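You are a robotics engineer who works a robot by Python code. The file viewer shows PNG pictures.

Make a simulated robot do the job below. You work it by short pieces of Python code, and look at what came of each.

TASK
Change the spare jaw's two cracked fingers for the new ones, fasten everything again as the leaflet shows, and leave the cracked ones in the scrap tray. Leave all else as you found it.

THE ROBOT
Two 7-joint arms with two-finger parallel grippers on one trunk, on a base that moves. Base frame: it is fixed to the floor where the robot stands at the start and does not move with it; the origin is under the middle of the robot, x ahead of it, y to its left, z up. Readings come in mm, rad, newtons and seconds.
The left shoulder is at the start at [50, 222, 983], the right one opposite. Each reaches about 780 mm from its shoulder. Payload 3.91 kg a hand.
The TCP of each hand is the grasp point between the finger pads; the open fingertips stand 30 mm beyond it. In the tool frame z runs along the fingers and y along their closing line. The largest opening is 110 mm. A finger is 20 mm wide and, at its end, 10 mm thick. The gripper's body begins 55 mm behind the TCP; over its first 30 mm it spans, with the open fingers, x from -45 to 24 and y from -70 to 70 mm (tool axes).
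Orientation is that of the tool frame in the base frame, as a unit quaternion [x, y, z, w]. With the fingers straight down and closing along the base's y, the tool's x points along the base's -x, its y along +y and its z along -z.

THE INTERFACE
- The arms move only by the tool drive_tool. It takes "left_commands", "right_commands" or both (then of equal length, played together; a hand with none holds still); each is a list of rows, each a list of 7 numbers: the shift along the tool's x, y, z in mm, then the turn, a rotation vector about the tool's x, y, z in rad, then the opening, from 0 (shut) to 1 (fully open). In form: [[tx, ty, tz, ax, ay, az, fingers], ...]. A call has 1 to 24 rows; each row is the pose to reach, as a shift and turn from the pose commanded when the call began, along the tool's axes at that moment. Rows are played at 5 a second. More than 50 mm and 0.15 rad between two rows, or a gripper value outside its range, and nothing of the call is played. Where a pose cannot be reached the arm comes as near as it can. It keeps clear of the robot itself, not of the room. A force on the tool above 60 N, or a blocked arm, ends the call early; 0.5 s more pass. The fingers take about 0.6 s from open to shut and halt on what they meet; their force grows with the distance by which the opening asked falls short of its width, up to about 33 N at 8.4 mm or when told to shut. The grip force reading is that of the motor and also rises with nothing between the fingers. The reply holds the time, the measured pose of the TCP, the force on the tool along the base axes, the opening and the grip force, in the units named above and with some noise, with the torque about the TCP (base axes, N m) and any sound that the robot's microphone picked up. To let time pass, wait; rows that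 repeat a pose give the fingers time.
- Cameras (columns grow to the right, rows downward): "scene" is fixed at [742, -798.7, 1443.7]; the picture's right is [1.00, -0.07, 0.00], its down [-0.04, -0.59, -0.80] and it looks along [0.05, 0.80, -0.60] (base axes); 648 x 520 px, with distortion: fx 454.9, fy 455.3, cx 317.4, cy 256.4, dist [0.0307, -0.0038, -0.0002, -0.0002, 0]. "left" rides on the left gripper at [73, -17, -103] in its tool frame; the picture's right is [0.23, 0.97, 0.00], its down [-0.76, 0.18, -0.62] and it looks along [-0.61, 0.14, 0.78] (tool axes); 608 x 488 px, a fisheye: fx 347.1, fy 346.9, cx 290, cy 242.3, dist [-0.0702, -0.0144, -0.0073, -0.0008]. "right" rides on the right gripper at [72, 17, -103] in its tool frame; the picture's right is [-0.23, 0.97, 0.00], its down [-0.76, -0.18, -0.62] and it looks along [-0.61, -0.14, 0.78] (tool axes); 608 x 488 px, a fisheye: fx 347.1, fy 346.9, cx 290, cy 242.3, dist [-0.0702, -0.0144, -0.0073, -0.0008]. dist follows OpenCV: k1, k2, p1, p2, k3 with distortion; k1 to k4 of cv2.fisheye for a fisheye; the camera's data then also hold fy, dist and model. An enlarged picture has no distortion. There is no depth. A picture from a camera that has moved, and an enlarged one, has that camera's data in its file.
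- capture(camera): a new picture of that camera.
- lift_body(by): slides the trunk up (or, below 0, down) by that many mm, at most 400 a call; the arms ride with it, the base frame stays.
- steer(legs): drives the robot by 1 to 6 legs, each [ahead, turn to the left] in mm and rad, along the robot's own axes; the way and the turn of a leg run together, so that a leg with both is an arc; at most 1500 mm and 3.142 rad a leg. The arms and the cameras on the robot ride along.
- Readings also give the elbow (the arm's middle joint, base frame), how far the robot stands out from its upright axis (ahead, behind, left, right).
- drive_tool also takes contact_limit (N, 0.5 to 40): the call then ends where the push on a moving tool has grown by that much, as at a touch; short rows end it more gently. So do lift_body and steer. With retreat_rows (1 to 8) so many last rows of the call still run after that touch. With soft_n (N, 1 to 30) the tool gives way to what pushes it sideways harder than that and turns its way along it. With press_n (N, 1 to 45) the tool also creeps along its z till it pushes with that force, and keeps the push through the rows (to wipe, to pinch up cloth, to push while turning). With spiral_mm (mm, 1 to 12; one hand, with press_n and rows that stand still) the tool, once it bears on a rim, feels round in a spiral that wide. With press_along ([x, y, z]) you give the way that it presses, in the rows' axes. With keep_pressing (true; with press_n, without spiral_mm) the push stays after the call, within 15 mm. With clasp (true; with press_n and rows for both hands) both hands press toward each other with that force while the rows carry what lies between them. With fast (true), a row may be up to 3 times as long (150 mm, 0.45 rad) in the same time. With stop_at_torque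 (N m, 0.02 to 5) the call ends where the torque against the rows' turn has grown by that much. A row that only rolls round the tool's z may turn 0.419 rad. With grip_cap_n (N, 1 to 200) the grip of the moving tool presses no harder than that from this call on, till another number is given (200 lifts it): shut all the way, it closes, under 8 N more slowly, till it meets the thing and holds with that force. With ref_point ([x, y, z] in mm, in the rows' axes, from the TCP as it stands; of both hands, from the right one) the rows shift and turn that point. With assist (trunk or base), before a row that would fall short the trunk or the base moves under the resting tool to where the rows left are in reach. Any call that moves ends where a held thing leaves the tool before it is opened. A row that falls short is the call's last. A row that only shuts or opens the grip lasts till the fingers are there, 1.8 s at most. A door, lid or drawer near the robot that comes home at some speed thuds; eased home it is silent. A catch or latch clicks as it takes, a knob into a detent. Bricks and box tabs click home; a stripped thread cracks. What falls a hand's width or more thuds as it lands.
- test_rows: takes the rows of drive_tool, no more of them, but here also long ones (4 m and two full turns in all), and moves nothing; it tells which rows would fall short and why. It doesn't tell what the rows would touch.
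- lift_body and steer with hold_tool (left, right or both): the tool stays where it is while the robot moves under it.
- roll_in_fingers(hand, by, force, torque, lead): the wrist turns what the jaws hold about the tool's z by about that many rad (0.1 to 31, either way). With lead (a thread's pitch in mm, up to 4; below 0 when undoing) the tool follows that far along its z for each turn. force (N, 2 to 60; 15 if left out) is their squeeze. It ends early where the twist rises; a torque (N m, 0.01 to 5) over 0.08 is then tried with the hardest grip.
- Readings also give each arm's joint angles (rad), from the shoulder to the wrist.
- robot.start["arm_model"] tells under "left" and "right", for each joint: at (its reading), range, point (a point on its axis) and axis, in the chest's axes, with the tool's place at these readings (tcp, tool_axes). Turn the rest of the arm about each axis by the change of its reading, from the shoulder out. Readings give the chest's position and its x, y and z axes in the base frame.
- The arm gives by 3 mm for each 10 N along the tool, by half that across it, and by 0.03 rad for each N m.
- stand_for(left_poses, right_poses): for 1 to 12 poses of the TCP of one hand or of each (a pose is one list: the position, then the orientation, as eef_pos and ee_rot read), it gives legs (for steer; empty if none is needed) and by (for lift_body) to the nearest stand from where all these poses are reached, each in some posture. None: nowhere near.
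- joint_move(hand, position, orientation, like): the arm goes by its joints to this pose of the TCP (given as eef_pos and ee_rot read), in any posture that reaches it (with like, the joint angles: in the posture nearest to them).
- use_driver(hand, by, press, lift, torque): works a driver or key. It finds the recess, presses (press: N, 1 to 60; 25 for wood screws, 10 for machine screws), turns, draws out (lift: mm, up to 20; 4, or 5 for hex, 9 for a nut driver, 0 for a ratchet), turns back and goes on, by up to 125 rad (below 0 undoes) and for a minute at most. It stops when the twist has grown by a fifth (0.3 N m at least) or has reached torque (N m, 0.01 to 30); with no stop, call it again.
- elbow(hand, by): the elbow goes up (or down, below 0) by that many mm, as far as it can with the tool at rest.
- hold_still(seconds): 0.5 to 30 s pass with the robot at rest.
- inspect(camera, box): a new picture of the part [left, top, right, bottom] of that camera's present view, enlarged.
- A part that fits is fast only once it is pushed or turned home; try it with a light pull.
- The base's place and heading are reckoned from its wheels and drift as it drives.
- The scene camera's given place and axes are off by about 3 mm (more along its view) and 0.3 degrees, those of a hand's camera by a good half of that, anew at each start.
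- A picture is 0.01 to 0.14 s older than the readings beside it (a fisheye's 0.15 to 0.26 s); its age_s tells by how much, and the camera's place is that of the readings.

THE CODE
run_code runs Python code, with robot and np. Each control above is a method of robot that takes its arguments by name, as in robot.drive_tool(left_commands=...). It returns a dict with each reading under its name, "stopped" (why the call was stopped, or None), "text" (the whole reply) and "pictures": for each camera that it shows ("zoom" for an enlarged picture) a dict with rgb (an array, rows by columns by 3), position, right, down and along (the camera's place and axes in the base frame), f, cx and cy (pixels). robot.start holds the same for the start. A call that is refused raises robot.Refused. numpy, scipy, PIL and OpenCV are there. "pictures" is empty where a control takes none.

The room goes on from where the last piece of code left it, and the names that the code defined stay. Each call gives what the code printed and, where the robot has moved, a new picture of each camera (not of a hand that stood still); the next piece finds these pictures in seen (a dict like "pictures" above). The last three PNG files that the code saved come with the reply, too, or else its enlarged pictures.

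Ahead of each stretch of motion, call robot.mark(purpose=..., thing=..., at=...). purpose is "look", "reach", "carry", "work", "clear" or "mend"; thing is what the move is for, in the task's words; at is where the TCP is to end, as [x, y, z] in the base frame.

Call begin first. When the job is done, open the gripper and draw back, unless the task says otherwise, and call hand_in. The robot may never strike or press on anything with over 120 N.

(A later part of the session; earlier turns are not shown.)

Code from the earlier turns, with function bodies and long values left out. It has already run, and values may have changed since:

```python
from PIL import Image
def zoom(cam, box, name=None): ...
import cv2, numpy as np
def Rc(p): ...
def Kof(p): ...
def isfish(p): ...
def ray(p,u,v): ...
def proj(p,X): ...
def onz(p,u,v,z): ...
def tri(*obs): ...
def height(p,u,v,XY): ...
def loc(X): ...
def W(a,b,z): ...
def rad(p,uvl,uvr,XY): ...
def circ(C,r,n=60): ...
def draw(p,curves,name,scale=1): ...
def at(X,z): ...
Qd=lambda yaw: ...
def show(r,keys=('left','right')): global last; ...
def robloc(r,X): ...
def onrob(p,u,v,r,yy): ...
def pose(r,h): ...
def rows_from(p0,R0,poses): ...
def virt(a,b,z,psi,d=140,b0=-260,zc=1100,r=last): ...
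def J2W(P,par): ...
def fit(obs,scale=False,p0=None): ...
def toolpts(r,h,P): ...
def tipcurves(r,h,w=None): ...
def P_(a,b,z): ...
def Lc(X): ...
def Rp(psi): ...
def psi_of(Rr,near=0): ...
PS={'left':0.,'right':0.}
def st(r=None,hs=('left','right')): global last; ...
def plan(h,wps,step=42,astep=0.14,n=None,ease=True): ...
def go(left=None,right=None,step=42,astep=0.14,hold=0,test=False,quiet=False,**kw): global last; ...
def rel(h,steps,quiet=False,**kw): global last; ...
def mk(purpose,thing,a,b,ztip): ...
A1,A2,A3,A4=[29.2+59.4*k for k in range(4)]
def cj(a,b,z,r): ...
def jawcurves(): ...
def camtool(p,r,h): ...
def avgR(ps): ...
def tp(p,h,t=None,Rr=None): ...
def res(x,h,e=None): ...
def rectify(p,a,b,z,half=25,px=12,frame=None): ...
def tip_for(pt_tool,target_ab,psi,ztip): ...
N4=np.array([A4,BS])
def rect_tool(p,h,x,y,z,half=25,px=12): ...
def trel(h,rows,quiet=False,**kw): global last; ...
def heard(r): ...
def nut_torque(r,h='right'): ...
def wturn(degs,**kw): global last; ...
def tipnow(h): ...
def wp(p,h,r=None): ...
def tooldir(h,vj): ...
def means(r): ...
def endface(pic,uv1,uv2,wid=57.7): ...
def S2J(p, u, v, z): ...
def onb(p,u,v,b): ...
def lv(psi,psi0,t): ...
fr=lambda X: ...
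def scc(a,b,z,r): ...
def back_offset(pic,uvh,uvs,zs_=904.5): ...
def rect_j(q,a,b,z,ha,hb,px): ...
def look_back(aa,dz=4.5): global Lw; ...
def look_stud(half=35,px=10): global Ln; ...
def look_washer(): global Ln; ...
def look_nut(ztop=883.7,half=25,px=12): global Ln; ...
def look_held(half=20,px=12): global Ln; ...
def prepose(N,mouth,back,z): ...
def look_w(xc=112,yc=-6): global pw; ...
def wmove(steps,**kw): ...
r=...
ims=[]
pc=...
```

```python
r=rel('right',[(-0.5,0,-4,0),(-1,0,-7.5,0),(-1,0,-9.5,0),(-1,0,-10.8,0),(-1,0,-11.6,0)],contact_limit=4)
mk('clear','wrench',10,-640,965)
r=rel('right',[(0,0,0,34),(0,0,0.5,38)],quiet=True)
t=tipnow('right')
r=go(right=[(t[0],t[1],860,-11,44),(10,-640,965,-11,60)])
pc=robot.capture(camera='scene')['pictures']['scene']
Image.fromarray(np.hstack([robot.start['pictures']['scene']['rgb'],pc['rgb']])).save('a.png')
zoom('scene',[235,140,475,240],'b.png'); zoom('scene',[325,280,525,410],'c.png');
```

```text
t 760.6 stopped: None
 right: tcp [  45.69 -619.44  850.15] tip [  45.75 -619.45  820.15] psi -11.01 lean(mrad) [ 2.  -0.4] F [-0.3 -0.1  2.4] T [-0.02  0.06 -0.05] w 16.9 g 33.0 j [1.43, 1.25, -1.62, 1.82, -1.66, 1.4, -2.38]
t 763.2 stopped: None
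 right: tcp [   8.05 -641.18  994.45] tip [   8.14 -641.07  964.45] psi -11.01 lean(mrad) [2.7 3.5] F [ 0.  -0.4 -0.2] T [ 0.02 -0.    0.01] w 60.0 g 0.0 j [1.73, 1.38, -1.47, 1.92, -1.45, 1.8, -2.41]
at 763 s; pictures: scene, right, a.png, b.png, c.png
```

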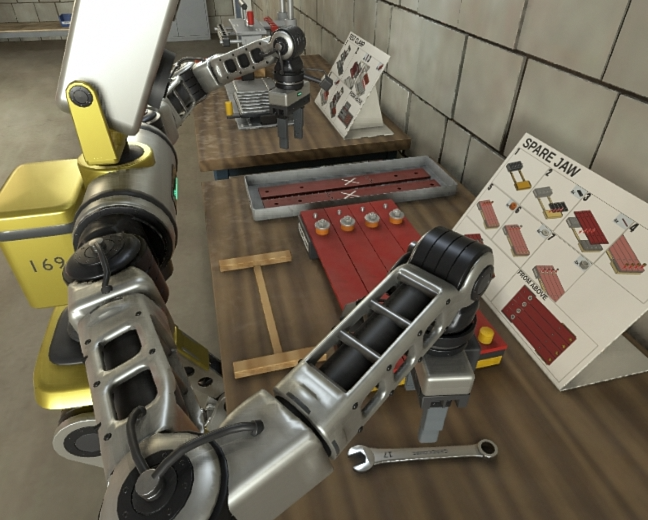

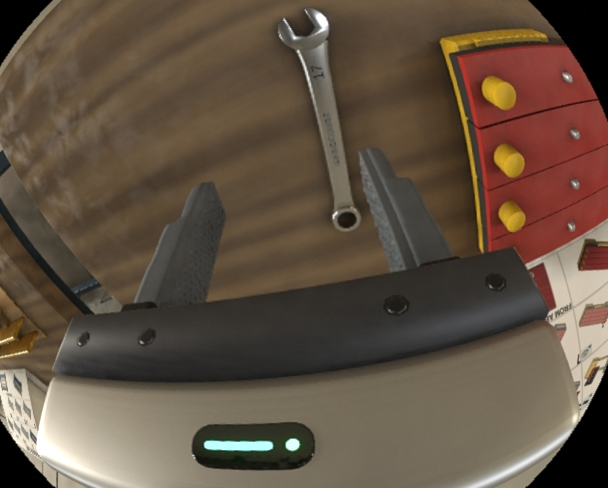

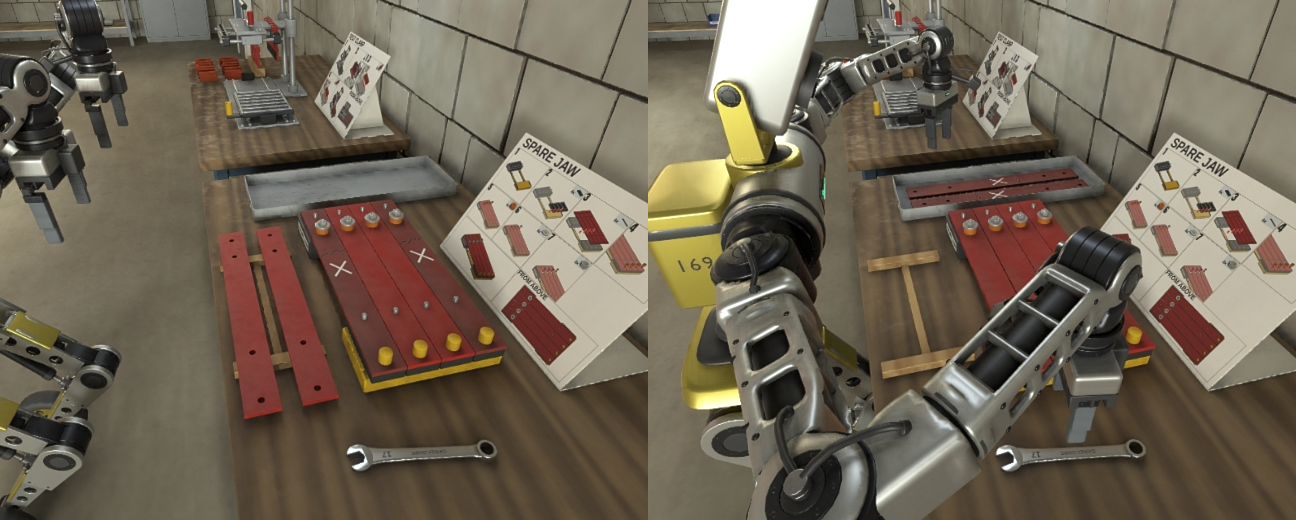

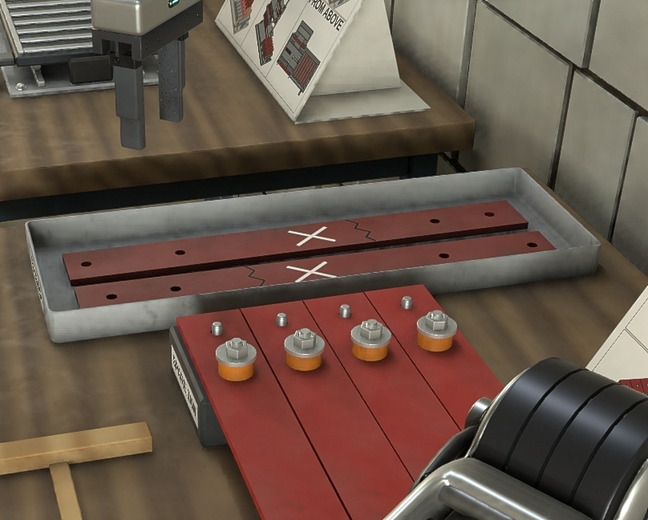

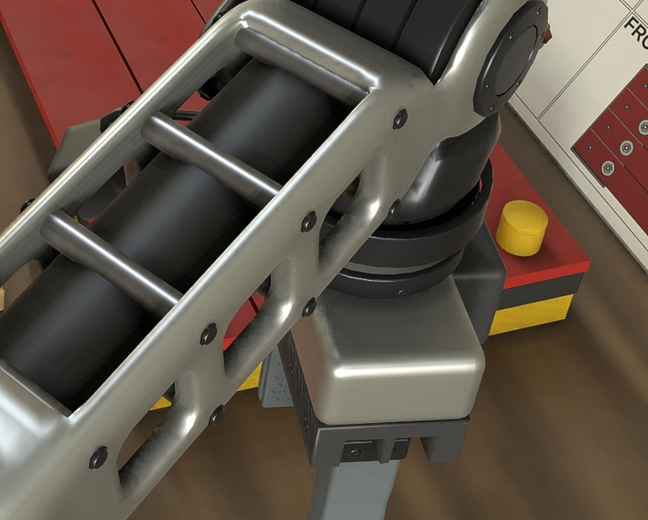

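Request:
hand_in()

```text
Handed in.
```

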